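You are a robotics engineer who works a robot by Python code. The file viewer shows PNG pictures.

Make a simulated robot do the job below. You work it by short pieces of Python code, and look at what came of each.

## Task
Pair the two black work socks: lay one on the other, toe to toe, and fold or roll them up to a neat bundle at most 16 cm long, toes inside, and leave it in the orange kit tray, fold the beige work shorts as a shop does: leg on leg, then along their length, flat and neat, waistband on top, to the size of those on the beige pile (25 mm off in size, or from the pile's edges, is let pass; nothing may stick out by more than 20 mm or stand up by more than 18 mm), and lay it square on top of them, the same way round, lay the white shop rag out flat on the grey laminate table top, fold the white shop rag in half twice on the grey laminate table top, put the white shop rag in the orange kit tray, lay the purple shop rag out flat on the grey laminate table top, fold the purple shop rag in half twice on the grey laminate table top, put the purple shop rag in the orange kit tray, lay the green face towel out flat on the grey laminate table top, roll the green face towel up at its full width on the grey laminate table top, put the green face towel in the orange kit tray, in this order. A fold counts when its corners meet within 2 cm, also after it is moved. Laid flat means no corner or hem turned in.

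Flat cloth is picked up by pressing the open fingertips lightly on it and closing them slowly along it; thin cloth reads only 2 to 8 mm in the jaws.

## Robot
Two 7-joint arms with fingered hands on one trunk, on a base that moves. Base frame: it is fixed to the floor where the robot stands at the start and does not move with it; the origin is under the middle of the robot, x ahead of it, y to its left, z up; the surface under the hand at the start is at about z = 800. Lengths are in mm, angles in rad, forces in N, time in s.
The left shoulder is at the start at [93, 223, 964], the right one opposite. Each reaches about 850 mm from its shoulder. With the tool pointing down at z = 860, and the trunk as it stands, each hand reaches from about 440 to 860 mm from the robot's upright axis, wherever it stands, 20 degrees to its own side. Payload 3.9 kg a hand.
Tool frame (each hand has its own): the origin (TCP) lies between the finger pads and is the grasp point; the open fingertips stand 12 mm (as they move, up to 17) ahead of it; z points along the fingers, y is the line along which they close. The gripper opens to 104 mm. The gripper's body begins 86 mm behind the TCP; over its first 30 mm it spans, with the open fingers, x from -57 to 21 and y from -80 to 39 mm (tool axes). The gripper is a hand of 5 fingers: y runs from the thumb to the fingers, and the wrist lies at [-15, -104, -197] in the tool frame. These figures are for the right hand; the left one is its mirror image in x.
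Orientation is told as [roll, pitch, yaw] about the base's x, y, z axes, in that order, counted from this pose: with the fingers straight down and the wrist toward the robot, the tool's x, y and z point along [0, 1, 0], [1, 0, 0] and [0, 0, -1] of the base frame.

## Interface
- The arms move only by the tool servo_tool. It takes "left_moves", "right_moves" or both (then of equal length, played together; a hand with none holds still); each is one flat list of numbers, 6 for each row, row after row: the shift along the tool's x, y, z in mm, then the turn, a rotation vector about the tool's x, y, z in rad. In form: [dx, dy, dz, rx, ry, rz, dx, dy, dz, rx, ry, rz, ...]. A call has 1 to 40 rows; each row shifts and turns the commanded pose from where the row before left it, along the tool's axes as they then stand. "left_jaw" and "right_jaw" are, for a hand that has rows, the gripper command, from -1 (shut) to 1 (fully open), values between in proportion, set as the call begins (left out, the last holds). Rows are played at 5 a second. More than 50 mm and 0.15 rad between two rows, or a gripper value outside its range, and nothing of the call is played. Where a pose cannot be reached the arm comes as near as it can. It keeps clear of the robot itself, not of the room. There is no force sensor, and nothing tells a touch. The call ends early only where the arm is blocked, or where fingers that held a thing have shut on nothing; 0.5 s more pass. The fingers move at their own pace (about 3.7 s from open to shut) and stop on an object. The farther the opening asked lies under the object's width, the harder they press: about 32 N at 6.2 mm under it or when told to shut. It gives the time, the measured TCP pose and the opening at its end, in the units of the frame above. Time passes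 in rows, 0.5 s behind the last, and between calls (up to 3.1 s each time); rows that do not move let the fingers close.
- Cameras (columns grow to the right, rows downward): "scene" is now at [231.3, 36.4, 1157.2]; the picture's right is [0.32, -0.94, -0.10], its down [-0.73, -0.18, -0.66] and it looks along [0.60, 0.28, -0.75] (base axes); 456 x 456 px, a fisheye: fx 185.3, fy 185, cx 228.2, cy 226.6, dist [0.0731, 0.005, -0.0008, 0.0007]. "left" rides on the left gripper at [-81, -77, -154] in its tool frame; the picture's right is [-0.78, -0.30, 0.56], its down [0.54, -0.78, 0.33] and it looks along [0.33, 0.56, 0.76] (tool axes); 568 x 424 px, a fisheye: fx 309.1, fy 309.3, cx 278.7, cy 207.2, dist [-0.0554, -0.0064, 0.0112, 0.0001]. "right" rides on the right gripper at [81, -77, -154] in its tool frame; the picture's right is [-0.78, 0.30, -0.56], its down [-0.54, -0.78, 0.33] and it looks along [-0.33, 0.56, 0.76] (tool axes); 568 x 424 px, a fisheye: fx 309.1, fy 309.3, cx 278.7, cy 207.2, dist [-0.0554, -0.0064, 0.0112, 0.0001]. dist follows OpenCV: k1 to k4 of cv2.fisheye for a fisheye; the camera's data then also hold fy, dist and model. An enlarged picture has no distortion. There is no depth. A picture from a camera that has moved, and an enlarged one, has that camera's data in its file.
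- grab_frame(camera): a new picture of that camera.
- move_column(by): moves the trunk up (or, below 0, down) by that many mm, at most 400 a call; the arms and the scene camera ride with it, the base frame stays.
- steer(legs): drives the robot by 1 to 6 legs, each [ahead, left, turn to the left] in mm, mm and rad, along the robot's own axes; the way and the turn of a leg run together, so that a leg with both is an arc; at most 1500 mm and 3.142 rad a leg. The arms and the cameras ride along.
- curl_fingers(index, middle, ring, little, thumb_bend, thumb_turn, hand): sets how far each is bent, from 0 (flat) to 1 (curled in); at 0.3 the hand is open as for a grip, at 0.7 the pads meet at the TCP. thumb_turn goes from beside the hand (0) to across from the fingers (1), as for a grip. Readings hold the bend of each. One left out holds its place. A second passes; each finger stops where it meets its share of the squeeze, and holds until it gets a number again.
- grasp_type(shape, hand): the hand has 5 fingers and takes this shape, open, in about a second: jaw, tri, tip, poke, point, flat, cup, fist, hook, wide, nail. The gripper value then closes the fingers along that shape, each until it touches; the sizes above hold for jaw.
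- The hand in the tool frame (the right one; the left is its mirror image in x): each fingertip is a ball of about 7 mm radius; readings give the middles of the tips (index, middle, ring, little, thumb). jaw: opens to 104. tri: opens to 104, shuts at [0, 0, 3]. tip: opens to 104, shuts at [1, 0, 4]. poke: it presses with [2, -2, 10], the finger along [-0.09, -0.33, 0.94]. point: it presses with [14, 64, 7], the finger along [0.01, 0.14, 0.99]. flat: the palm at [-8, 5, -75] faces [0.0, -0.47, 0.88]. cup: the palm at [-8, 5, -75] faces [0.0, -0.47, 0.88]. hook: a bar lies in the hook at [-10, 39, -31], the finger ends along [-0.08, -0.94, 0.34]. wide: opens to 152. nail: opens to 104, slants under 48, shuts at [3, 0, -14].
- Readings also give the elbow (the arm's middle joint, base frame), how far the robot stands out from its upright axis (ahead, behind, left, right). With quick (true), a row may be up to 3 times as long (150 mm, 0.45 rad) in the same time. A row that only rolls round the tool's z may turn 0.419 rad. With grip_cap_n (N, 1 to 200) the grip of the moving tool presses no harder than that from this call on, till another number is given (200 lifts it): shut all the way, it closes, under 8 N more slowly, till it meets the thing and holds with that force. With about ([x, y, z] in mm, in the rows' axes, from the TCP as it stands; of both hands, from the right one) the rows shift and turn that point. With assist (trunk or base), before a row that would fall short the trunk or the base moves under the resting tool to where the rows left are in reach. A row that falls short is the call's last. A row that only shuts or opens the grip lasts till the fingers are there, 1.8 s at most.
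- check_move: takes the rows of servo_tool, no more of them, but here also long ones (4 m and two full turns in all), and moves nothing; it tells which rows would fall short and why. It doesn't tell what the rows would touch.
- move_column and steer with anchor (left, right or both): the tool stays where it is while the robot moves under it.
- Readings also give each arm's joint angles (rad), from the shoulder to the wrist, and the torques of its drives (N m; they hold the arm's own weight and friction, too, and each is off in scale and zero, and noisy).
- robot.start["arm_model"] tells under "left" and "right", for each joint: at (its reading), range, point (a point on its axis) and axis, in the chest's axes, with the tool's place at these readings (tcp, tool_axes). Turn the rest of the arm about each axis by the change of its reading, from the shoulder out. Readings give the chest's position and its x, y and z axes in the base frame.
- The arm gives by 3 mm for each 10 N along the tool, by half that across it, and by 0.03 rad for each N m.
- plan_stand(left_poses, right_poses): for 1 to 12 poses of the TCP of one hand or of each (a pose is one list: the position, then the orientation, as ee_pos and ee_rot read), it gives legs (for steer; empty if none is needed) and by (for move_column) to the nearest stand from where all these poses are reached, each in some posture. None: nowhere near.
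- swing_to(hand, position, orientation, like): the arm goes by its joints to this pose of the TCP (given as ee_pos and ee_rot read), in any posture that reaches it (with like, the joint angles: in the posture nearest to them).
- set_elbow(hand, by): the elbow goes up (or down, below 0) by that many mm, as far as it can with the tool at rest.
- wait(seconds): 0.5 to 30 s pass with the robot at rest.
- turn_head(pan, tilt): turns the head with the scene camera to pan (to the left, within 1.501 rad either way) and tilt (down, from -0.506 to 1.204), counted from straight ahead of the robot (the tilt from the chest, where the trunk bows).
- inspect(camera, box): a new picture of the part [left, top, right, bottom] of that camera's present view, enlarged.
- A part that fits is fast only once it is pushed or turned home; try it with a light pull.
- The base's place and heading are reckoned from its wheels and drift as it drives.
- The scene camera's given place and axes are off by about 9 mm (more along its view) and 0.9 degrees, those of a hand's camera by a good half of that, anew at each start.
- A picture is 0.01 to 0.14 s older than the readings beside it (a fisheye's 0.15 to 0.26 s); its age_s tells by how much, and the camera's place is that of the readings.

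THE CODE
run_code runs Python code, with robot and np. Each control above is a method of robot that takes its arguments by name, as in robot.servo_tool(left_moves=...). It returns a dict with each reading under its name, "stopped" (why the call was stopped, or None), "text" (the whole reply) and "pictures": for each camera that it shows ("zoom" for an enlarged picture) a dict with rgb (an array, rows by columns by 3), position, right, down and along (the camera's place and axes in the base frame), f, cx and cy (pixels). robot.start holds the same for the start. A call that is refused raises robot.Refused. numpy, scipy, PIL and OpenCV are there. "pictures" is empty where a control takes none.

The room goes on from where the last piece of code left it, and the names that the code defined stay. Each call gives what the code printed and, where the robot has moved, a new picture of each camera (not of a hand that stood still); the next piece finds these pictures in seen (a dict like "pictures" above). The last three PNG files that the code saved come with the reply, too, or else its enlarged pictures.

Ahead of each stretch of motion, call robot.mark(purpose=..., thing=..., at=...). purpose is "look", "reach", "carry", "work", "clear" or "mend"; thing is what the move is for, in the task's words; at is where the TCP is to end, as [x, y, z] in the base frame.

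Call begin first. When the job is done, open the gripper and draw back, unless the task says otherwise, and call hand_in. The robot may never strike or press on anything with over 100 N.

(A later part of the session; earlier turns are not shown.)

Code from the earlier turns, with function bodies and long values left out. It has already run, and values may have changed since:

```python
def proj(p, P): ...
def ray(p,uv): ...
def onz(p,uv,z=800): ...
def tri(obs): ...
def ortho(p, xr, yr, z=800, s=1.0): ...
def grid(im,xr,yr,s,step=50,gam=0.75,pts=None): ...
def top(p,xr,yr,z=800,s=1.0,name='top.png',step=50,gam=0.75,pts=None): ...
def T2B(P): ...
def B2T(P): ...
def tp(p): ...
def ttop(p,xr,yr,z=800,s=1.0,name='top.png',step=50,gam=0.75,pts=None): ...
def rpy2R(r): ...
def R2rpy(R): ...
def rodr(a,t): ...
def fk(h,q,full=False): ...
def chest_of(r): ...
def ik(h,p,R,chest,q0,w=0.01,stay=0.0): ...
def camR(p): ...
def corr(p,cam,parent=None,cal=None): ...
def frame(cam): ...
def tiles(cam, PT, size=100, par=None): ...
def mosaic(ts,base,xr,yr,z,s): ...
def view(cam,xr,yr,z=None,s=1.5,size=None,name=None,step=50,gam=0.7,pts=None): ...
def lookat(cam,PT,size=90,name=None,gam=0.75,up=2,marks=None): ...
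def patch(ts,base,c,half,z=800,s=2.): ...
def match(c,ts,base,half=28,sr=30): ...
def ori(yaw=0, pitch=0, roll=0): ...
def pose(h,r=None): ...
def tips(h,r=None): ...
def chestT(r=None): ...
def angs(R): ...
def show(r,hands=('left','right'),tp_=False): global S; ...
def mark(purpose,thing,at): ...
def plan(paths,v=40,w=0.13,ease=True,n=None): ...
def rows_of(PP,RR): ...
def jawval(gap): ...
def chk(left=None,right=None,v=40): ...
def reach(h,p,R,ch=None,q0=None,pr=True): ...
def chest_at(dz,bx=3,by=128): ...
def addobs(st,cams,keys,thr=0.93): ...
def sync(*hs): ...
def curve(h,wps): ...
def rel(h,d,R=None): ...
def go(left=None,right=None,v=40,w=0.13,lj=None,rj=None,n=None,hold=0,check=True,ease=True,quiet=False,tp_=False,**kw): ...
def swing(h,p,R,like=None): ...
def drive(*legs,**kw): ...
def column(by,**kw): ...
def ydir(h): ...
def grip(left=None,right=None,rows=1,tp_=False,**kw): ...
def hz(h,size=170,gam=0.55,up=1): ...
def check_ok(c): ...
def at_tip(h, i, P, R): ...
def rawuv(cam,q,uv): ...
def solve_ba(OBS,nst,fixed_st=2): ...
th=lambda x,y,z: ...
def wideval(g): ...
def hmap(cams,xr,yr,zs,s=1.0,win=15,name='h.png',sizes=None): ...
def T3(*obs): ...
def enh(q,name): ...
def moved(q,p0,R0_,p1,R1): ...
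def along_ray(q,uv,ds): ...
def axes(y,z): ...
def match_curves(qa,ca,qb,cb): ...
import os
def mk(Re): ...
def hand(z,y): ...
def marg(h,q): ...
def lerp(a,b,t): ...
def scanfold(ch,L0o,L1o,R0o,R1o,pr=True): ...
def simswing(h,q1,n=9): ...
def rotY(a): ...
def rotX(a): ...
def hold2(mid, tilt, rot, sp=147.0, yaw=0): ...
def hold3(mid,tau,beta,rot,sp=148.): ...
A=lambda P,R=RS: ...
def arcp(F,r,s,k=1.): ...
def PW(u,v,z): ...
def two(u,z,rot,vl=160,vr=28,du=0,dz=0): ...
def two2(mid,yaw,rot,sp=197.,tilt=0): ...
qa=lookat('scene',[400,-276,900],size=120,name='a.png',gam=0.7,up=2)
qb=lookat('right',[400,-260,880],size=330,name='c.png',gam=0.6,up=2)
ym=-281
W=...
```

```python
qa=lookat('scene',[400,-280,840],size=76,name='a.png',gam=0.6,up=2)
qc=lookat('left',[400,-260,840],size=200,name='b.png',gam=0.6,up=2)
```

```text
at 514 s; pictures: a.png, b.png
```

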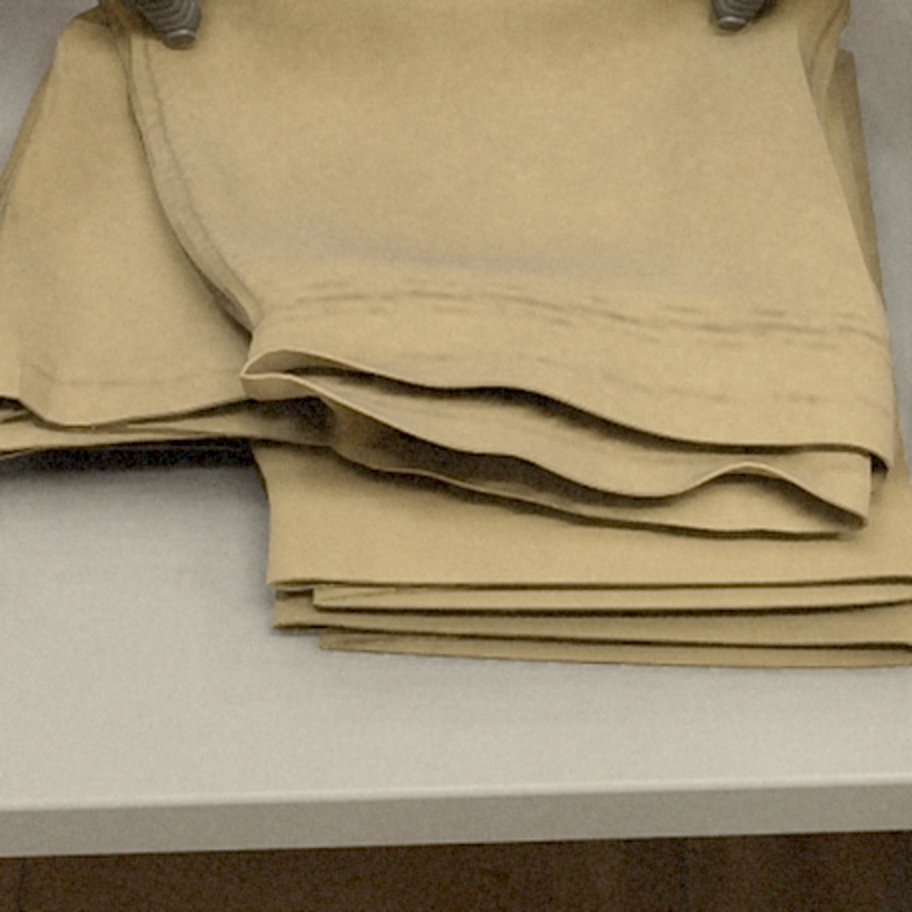

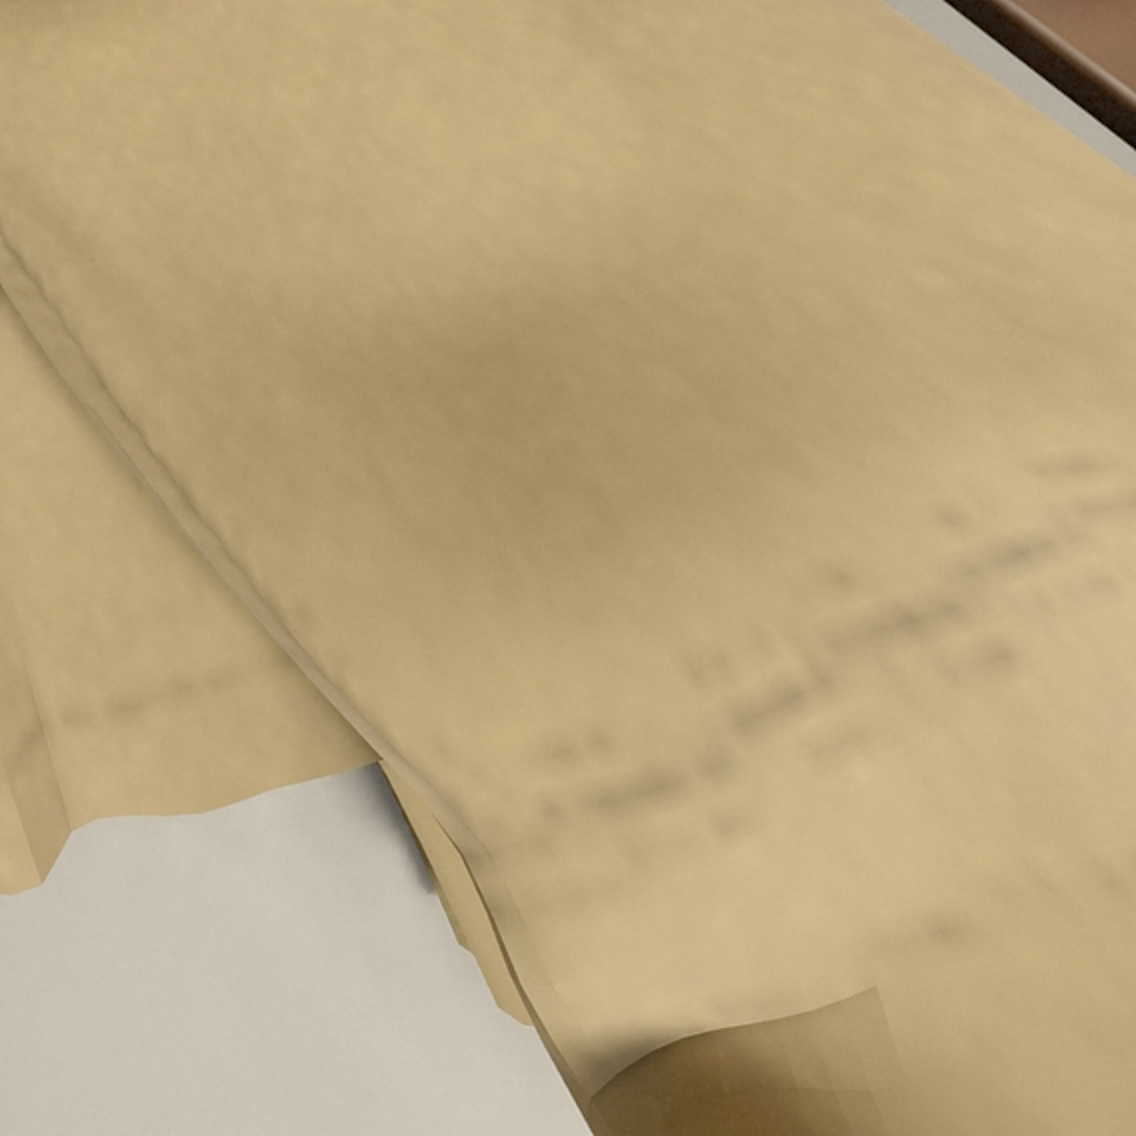

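```python
W1=[two2([530,ym,935],0,0),two2([450,ym,1020],0,0),two2([380,ym,1072],0,0),two2([295,ym,1055],0,0),two2([285,ym,965],0,0)]
print(chk(left=[w[0] for w in W1],right=[w[1] for w in W1])['text'][:600])
for r_ in(-10,10):
    W1=[two2([530,ym,935],0,0),two2([450,ym,1020],0,0),two2([380,ym,1072],0,r_),two2([295,ym,1055],0,r_),two2([285,ym,965],0,r_)]
    print(r_,chk(left=[w[0] for w in W1],right=[w[1] for w in W1])['text'][:400])
```

```text
every row is in reach
left fingertips at the last pose, as now bent (base frame): [[332.0, -75.0, 963.0], [321.0, -45.0, 1017.0], [312.0, -29.0, 1016.0], [307.0, -17.0, 1016.0], [315.0, -82.0, 964.0]]
right fingertips at the last pose, as now bent (base frame): [[396.0, -254.0, 963.0], [408.0, -286.0, 1016.0], [413.0, -304.0, 1017.0], [416.0, -316.0, 1017.0], [380.0, -262.0, 965.0]]
-10 every row is in reach
left fingertips at the last pose, as now bent (base frame): [[332.0, -76.0, 963.0], [329.0, -42.0, 1016.0], [320.0, -26.0, 1016.0], [316.0, -14.0, 1016.0], [315.0, -82.0, 967.0]]
right fingertips at the last pose, as now bent (base frame): [[396.0, -255.0, 963.0], [417.0, -283.0, 1016.0], [421.0, -301.0, 1016.0], [425.0, -313.0, 1017.0], [380.0, -262.0, 968.0]]
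10 every row is in reach
left fingertips at the last pose, as now bent (base frame): [[332.0, -75.0, 963.0], [312.0, -48.0, 1016.0], [303.0, -32.0, 1015.0], [299.0, -20.0, 1015.0], [315.0, -81.0, 961.0]]
right fingertips at the last pose, as now bent (base frame): [[396.0, -254.0, 963.0], [400.0, -290.0, 1016.0], [404.0, -307.0, 1016.0], [407.0, -319.0, 1016.0], [380.0, -262.0, 962.0]]
at 514 s; pictures: scene
```

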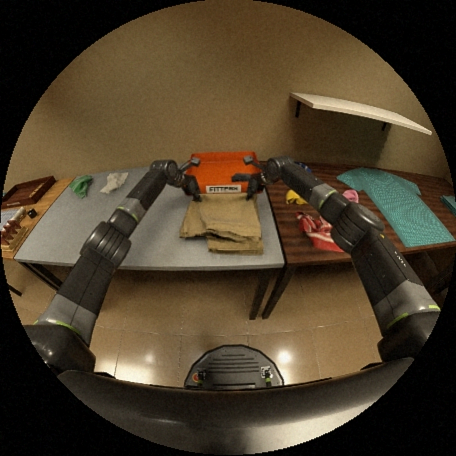

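```python
W1=[two2([530,ym,938],0,0),two2([455,ym,1020],0,0),two2([385,ym,1080],0,0),two2([285,ym,1062],0,0),two2([270,ym,935],0,0)]
print(chk(left=[w[0] for w in W1],right=[w[1] for w in W1])['text'][:100])
mark('mend','beige work shorts',W1[-1][0][0])
go(left=[w[0] for w in W1],right=[w[1] for w in W1],v=30,hold=3)
view('scene',(300,700),(-480,-60),z=828,s=2.2,name='b.png',gam=0.8,step=50,size=60)
qa=lookat('scene',[280,-280,800],size=130,name='a.png',gam=0.7,up=2)
```

```text
every row is in reach
left fingertips at the last pose, as now bent (base frame): [[318.0, -81.0, 93
t 518.3 stopped None baseT [-127. -307.] -0.002
  left [ 269.6 -182.2  934.3] ypr [  0.1  -3.  -22.1] gap 2.1 q [ 0.89  0.9  -0.79  2.39  0.9  -1.47  1.34] el [ 72. 165. 999.]
  right [ 270.4 -378.8  935.3] ypr [-0.  -2.9 21.9] gap 2.8 q [ 1.39  0.86 -1.36  2.37  0.88 -1.32  1.66] el [ 128. -764. 1081.]
at 520 s; pictures: scene, right, left, b.png, a.png
```

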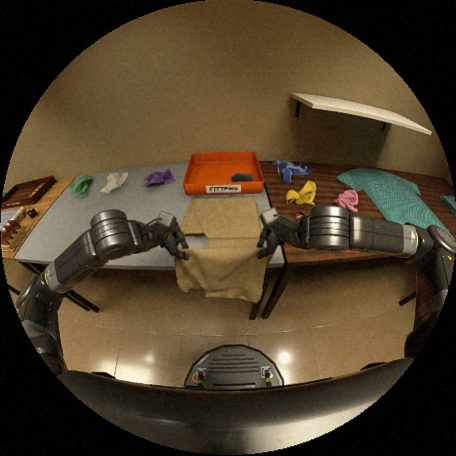

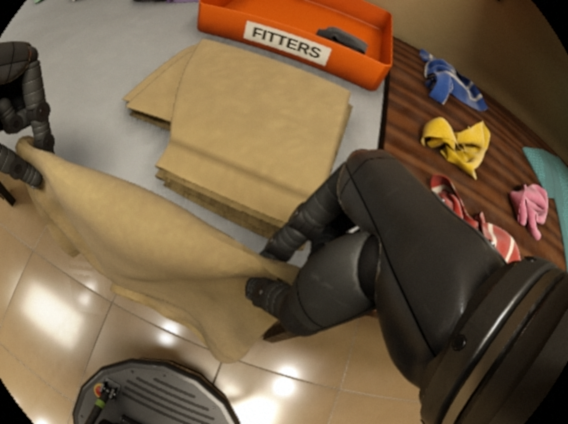

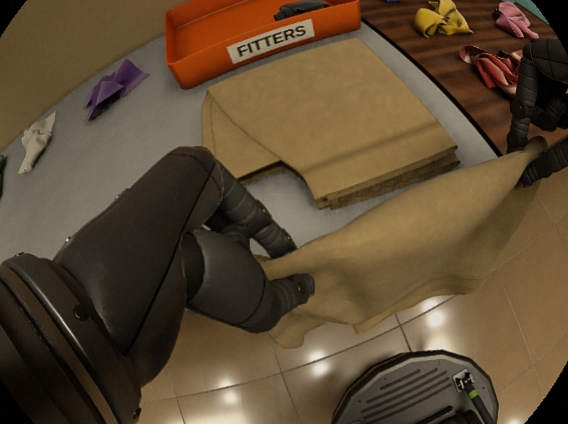

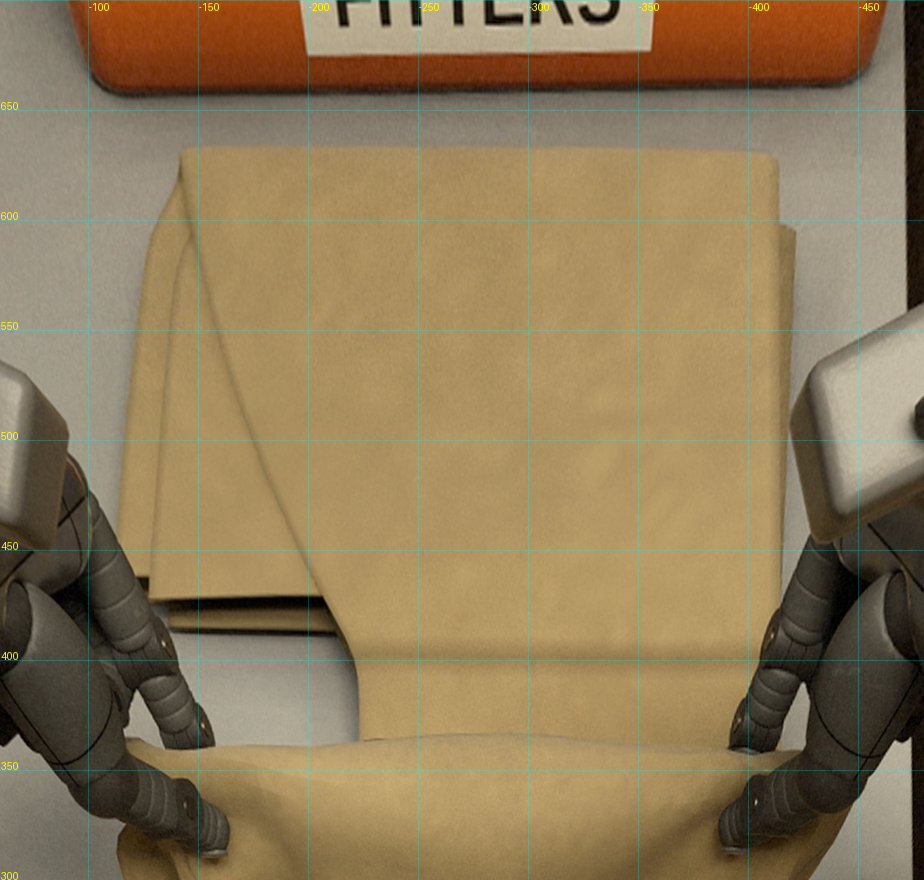

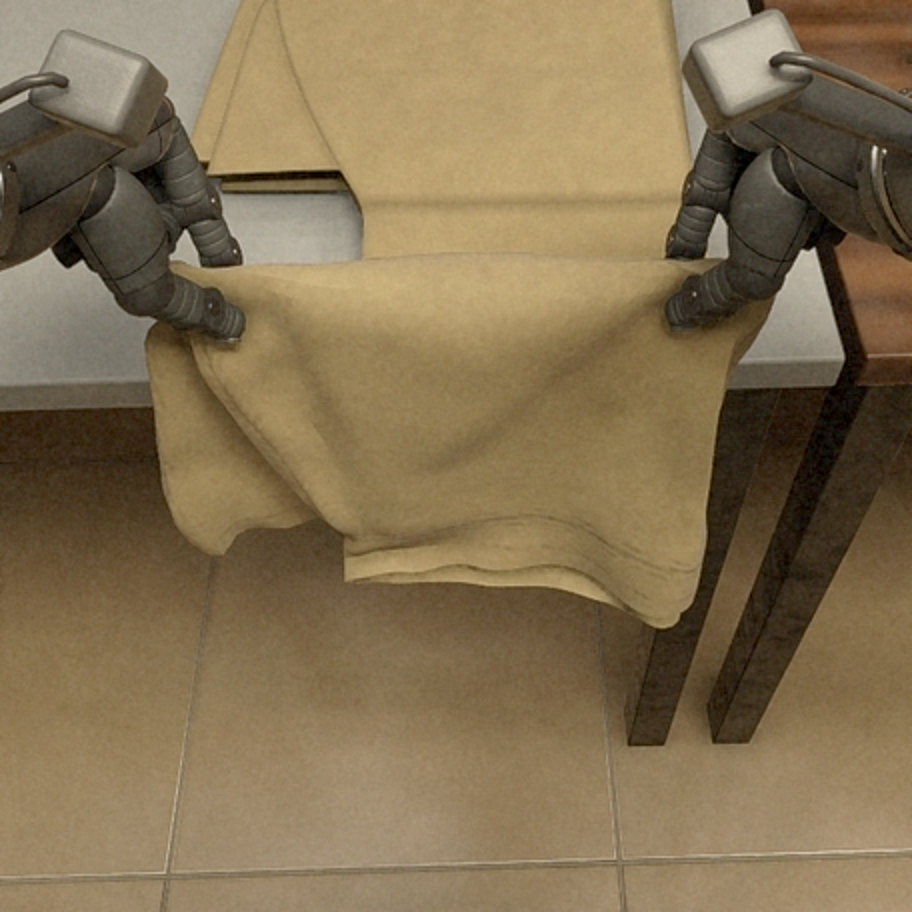

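```python
W=[two2([350,ym,932],0,0),two2([440,ym,928],0,0),two2([500,ym,922],0,0)]
mark('carry','beige work shorts',W[-1][0][0])
go(left=[w[0] for w in W],right=[w[1] for w in W],v=20,hold=3)
qa=lookat('scene',[370,-270,830],size=110,name='a.png',gam=0.65,up=2)
qc=lookat('left',[380,-200,830],size=300,name='b.png',gam=0.6,up=2)
```

```text
t 523.6 stopped None baseT [-127. -307.] -0.002
  left [ 500.3 -182.1  922.2] ypr [  0.1  -3.1 -22.1] gap 2.1 q [ 1.16  0.54 -0.86  1.45  0.95 -1.25  0.82] el [ 167.   71. 1010.]
  right [ 499.9 -378.6  922.1] ypr [-0.  -2.9 22. ] gap 2.8 q [ 1.44  0.55 -1.35  1.44  1.11 -1.02  1.06] el [ 190. -682. 1082.]
at 524 s; pictures: scene, right, left, a.png, b.png
```

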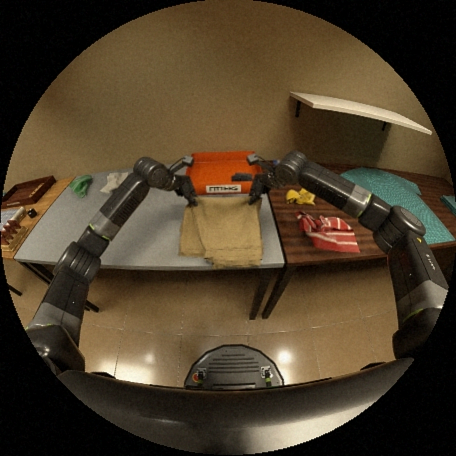

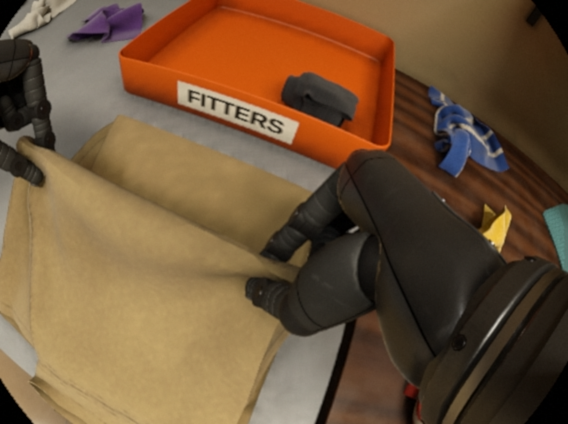

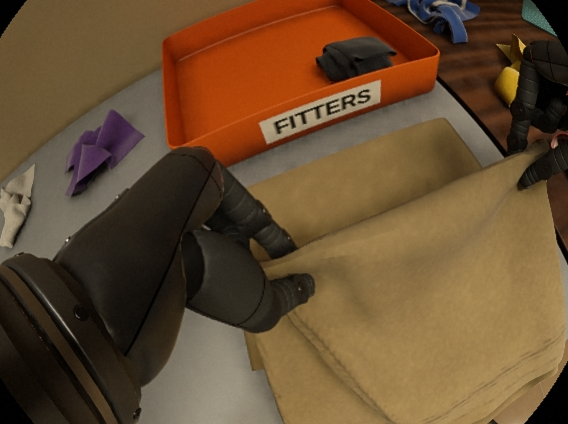

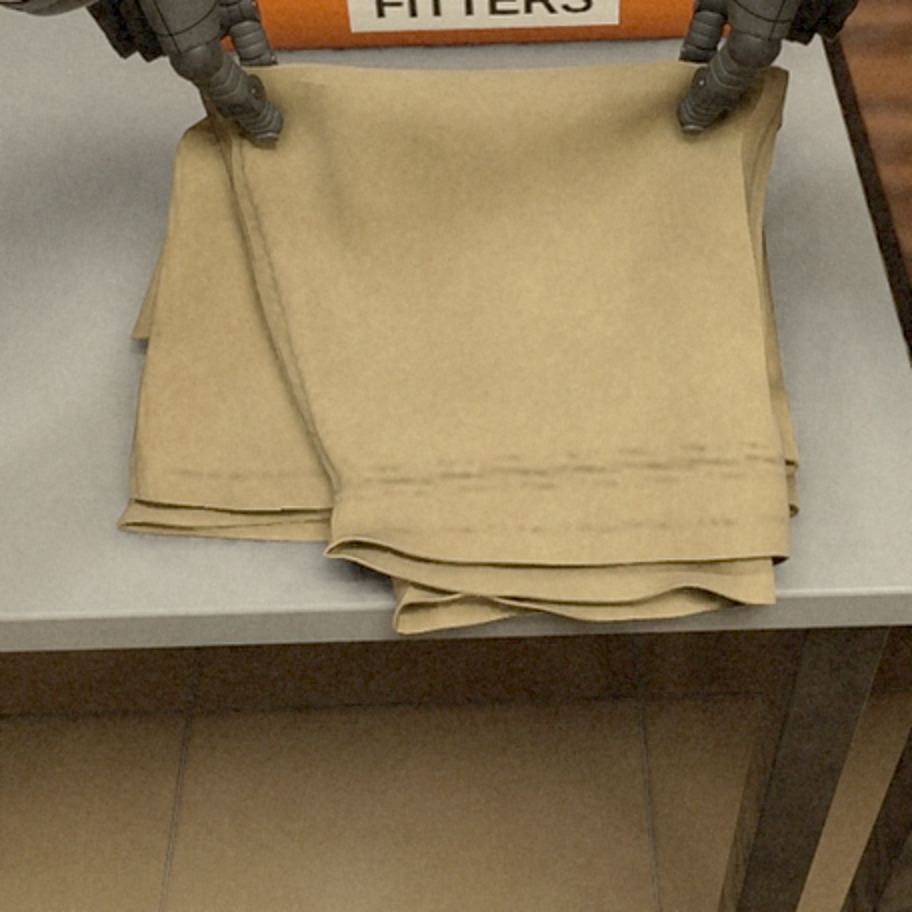

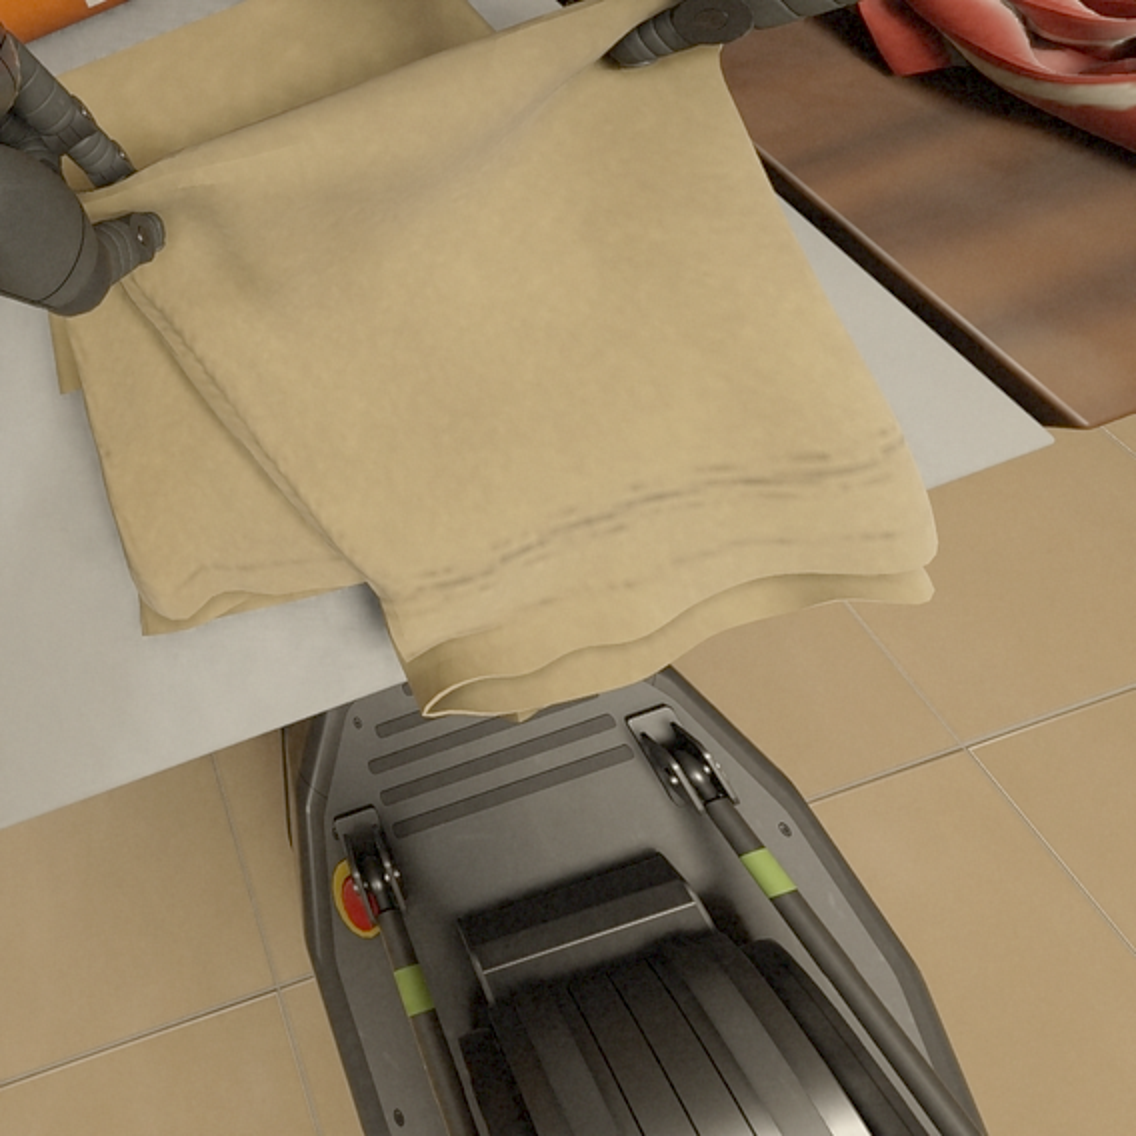

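```python
W=[two2([565,ym,900],0,0),two2([614,ym,866],0,0)]
mark('carry','beige work shorts',W[-1][0][0])
go(left=[w[0] for w in W],right=[w[1] for w in W],v=16,hold=3)
view('scene',(300,700),(-480,-60),z=838,s=2.2,name='b.png',gam=0.8,step=50,size=60)
qa=lookat('scene',[430,-270,840],size=90,name='a.png',gam=0.65,up=2)
qc=lookat('left',[440,-200,840],size=300,name='c.png',gam=0.6,up=2)
```

```text
t 527.1 stopped None baseT [-127. -307.] -0.002
  left [ 614.6 -181.7  866.3] ypr [  0.1  -2.9 -22.1] gap 2.1 q [ 1.32  0.19 -0.83  0.57  1.03 -0.96  0.33] el [ 219.  -36. 1045.]
  right [ 613.5 -378.1  867.1] ypr [-0.  -2.9 22. ] gap 2.8 q [ 1.43  0.14 -1.24  0.53  1.31 -0.85  0.46] el [ 226. -556. 1070.]
at 527 s; pictures: scene, right, left, b.png, a.png, c.png
```

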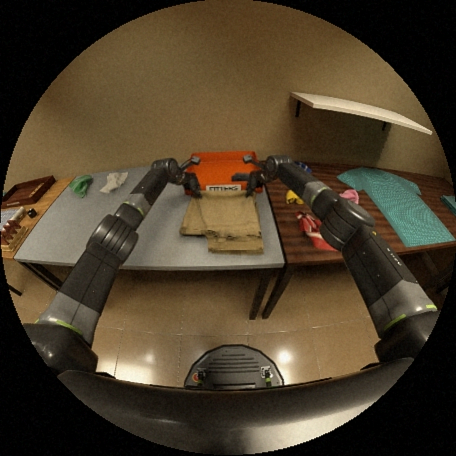

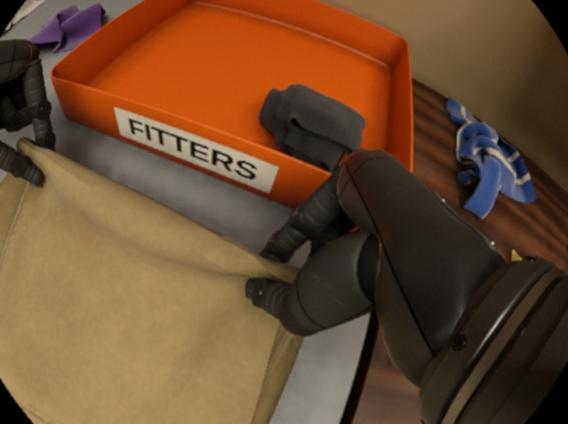

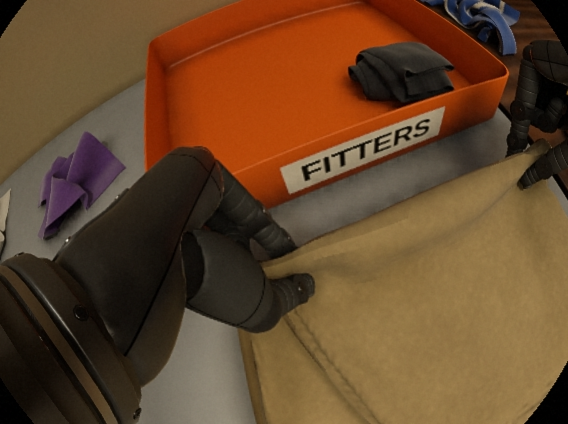

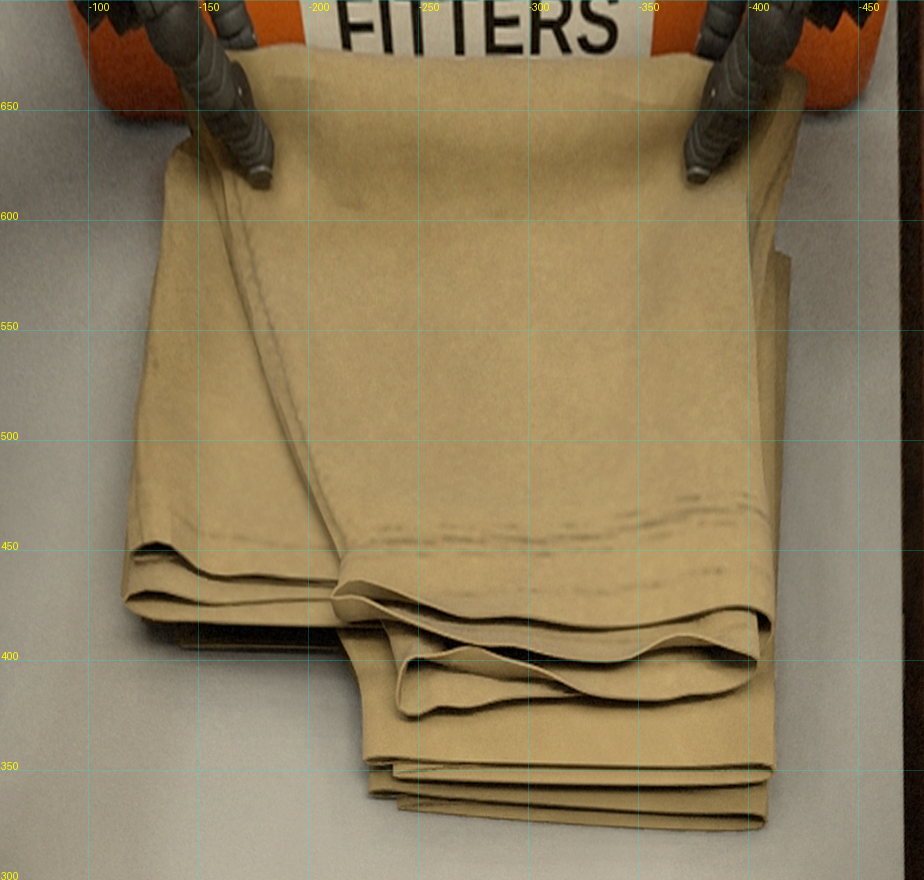

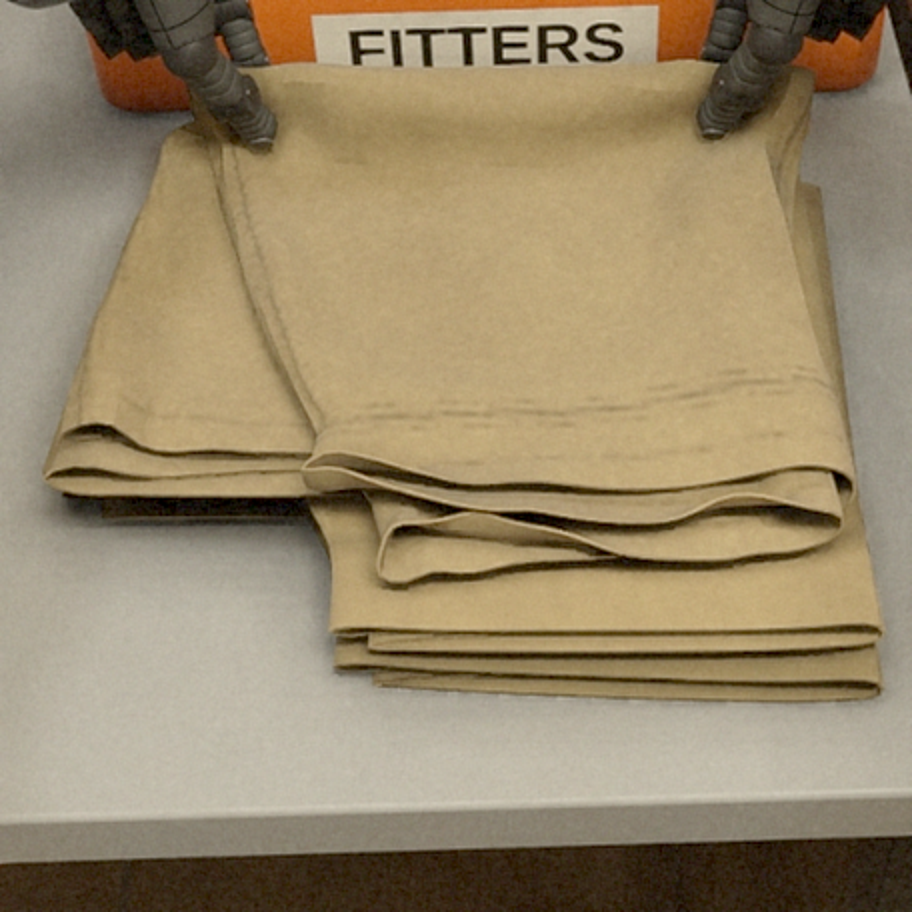

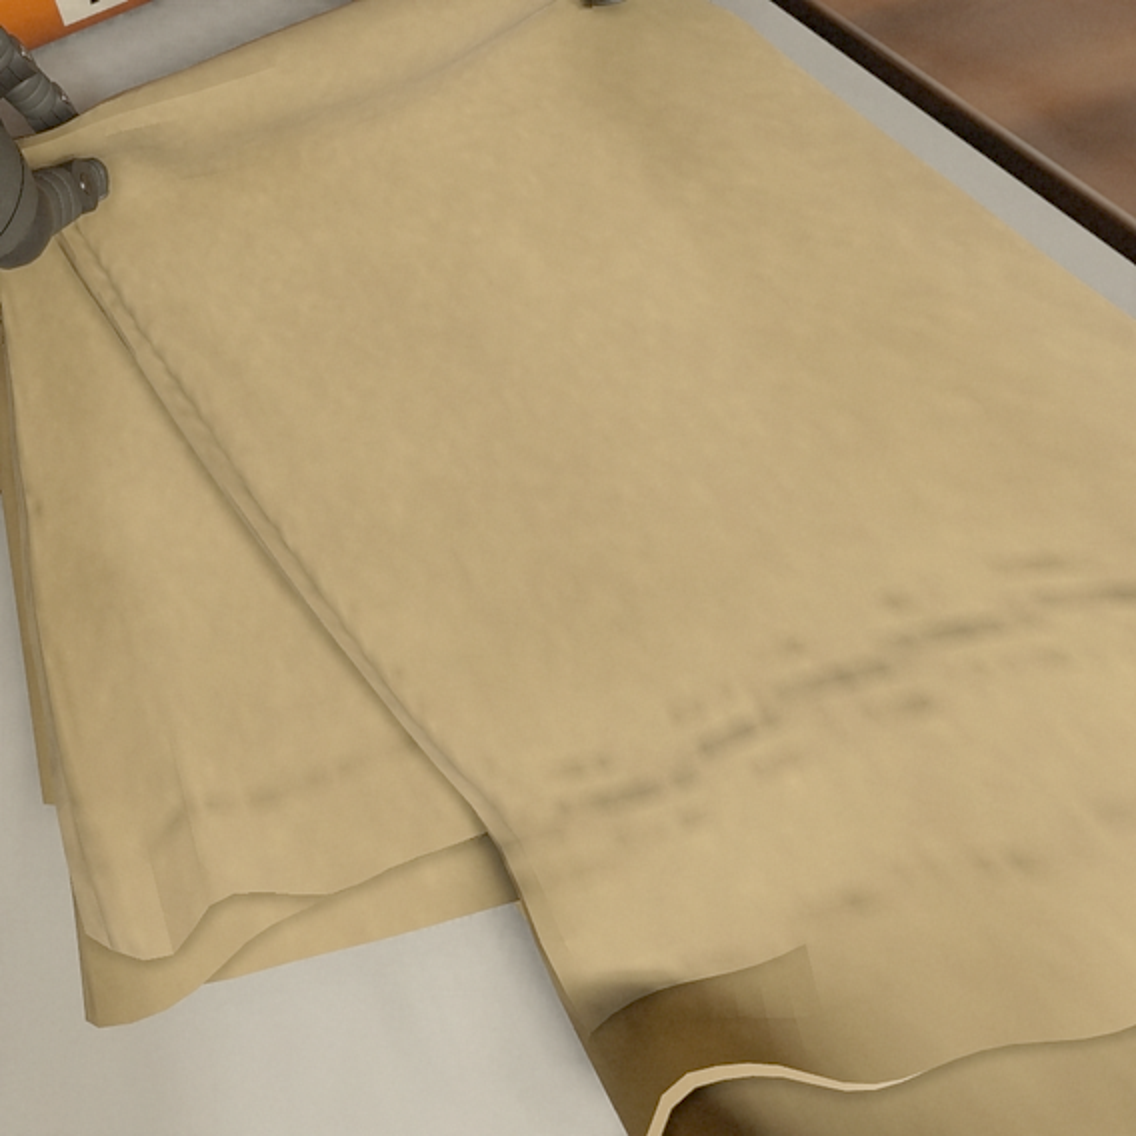

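```python
W=[two2([617,ym,853],0,1)]
go(left=[w[0] for w in W],right=[w[1] for w in W],v=12)
mark('clear','beige work shorts',[560,-130,960])
grip(left=jawval(44),right=jawval(44),rows=7)
W=[two2([624,ym,872],0,6),two2([618,ym,915],0,10,sp=215),two2([570,ym,965],0,8,sp=300)]
go(left=[w[0] for w in W],right=[w[1] for w in W],v=25,hold=3)
view('scene',(300,700),(-480,-60),z=845,s=2.2,name='b.png',gam=0.8,step=50,size=60)
Z,C=hmap(['left','right'],(340,680),(-440,-80),list(range(816,886,2)),s=1.5,win=16,name='h.png',sizes={'left':150,'right':150})
```

```text
t 527.9 stopped None baseT [-127. -307.] -0.002
  left [ 616.3 -181.7  854.8] ypr [ -0.   -2.  -22.2] gap 2.1 q [ 1.31  0.18 -0.83  0.55  1.03 -0.92  0.3 ] el [ 218.  -40. 1040.]
  right [ 617.  -378.   855.5] ypr [-0.  -1.8 22.1] gap 2.9 q [ 1.41  0.12 -1.23  0.48  1.32 -0.8   0.42] el [ 225. -549. 1065.]
    right stands off its aim by [0.  1.5 2.5]
t 530.3 stopped None baseT [-127. -307.] -0.002
  left [ 616.5 -181.2  853.7] ypr [ -0.   -2.1 -22.1] gap 41.9 q [ 1.31  0.18 -0.83  0.55  1.03 -0.92  0.3 ] el [ 217.  -39. 1040.]
  right [ 617.2 -377.9  853.7] ypr [-0.  -1.9 22. ] gap 43.0 q [ 1.41  0.12 -1.23  0.49  1.31 -0.8   0.42] el [ 225. -549. 1064.]
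t 533.1 stopped None baseT [-127. -307.] -0.002
  left [ 570.6 -130.4  964.9] ypr [  0.1   5.2 -21.9] gap 43.0 q [ 1.26  0.52 -0.83  1.2   1.   -1.1   0.57] el [ 182.   68. 1039.]
  right [ 570.4 -429.8  965.1] ypr [ 0.2  4.8 21.9] gap 44.5 q [ 1.5   0.53 -1.29  1.2   1.19 -0.92  0.79] el [ 195. -679. 1097.]
at 533 s; pictures: scene, right, left, b.png, h.png
```

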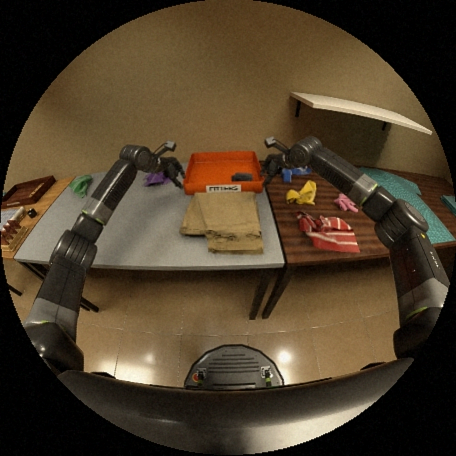

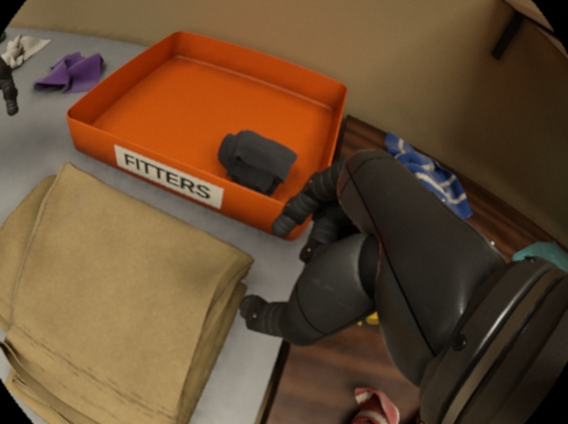

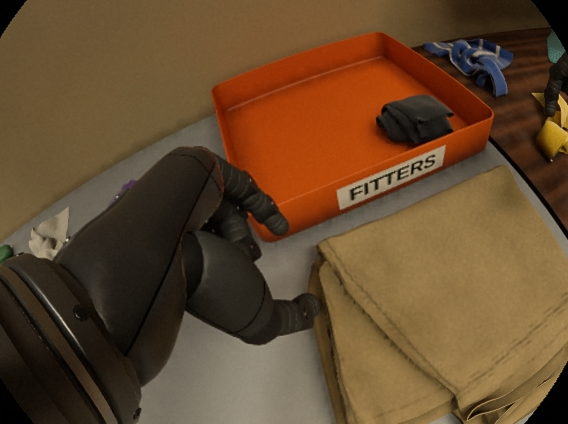

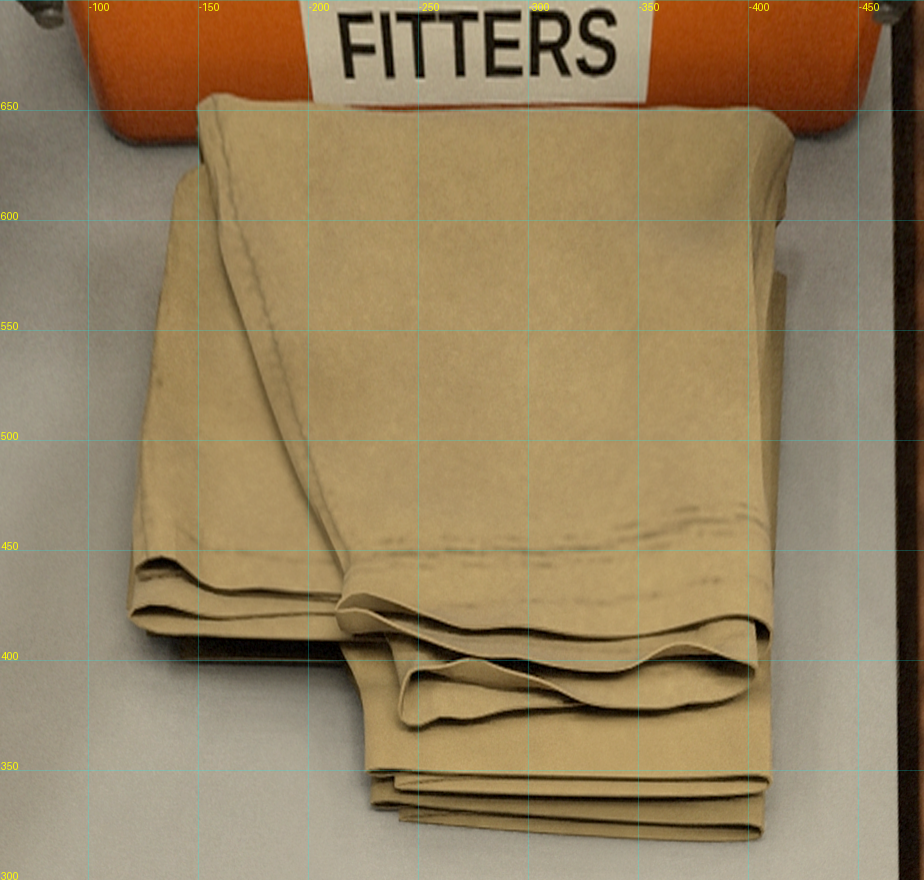

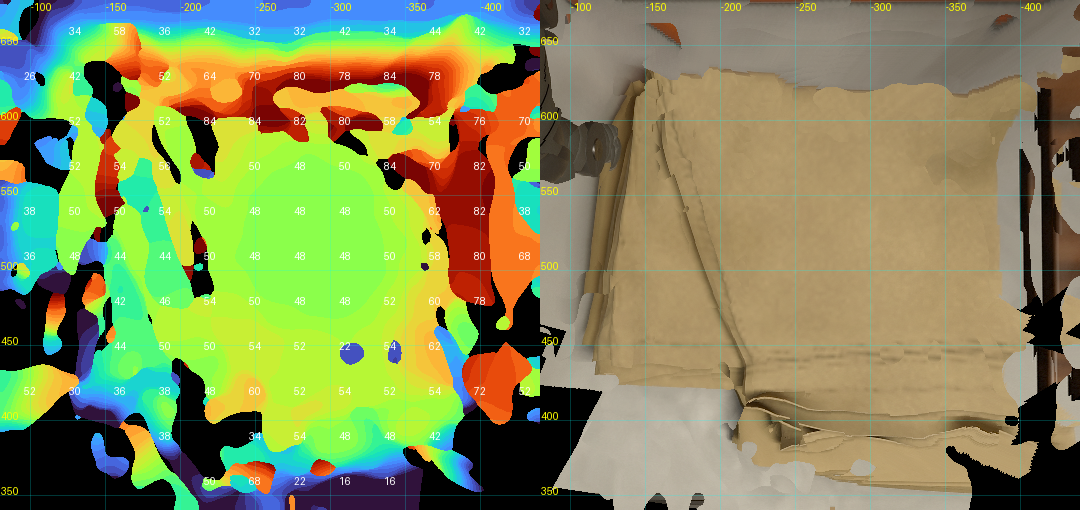

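```python
qa=lookat('scene',[500,-270,845],size=100,name='a.png',gam=0.65,up=2)
qb=lookat('right',[510,-330,845],size=330,name='b.png',gam=0.6,up=2)
qc=lookat('left',[510,-230,845],size=330,name='c.png',gam=0.6,up=2)
```

```text
at 533 s; pictures: a.png, b.png, c.png
```

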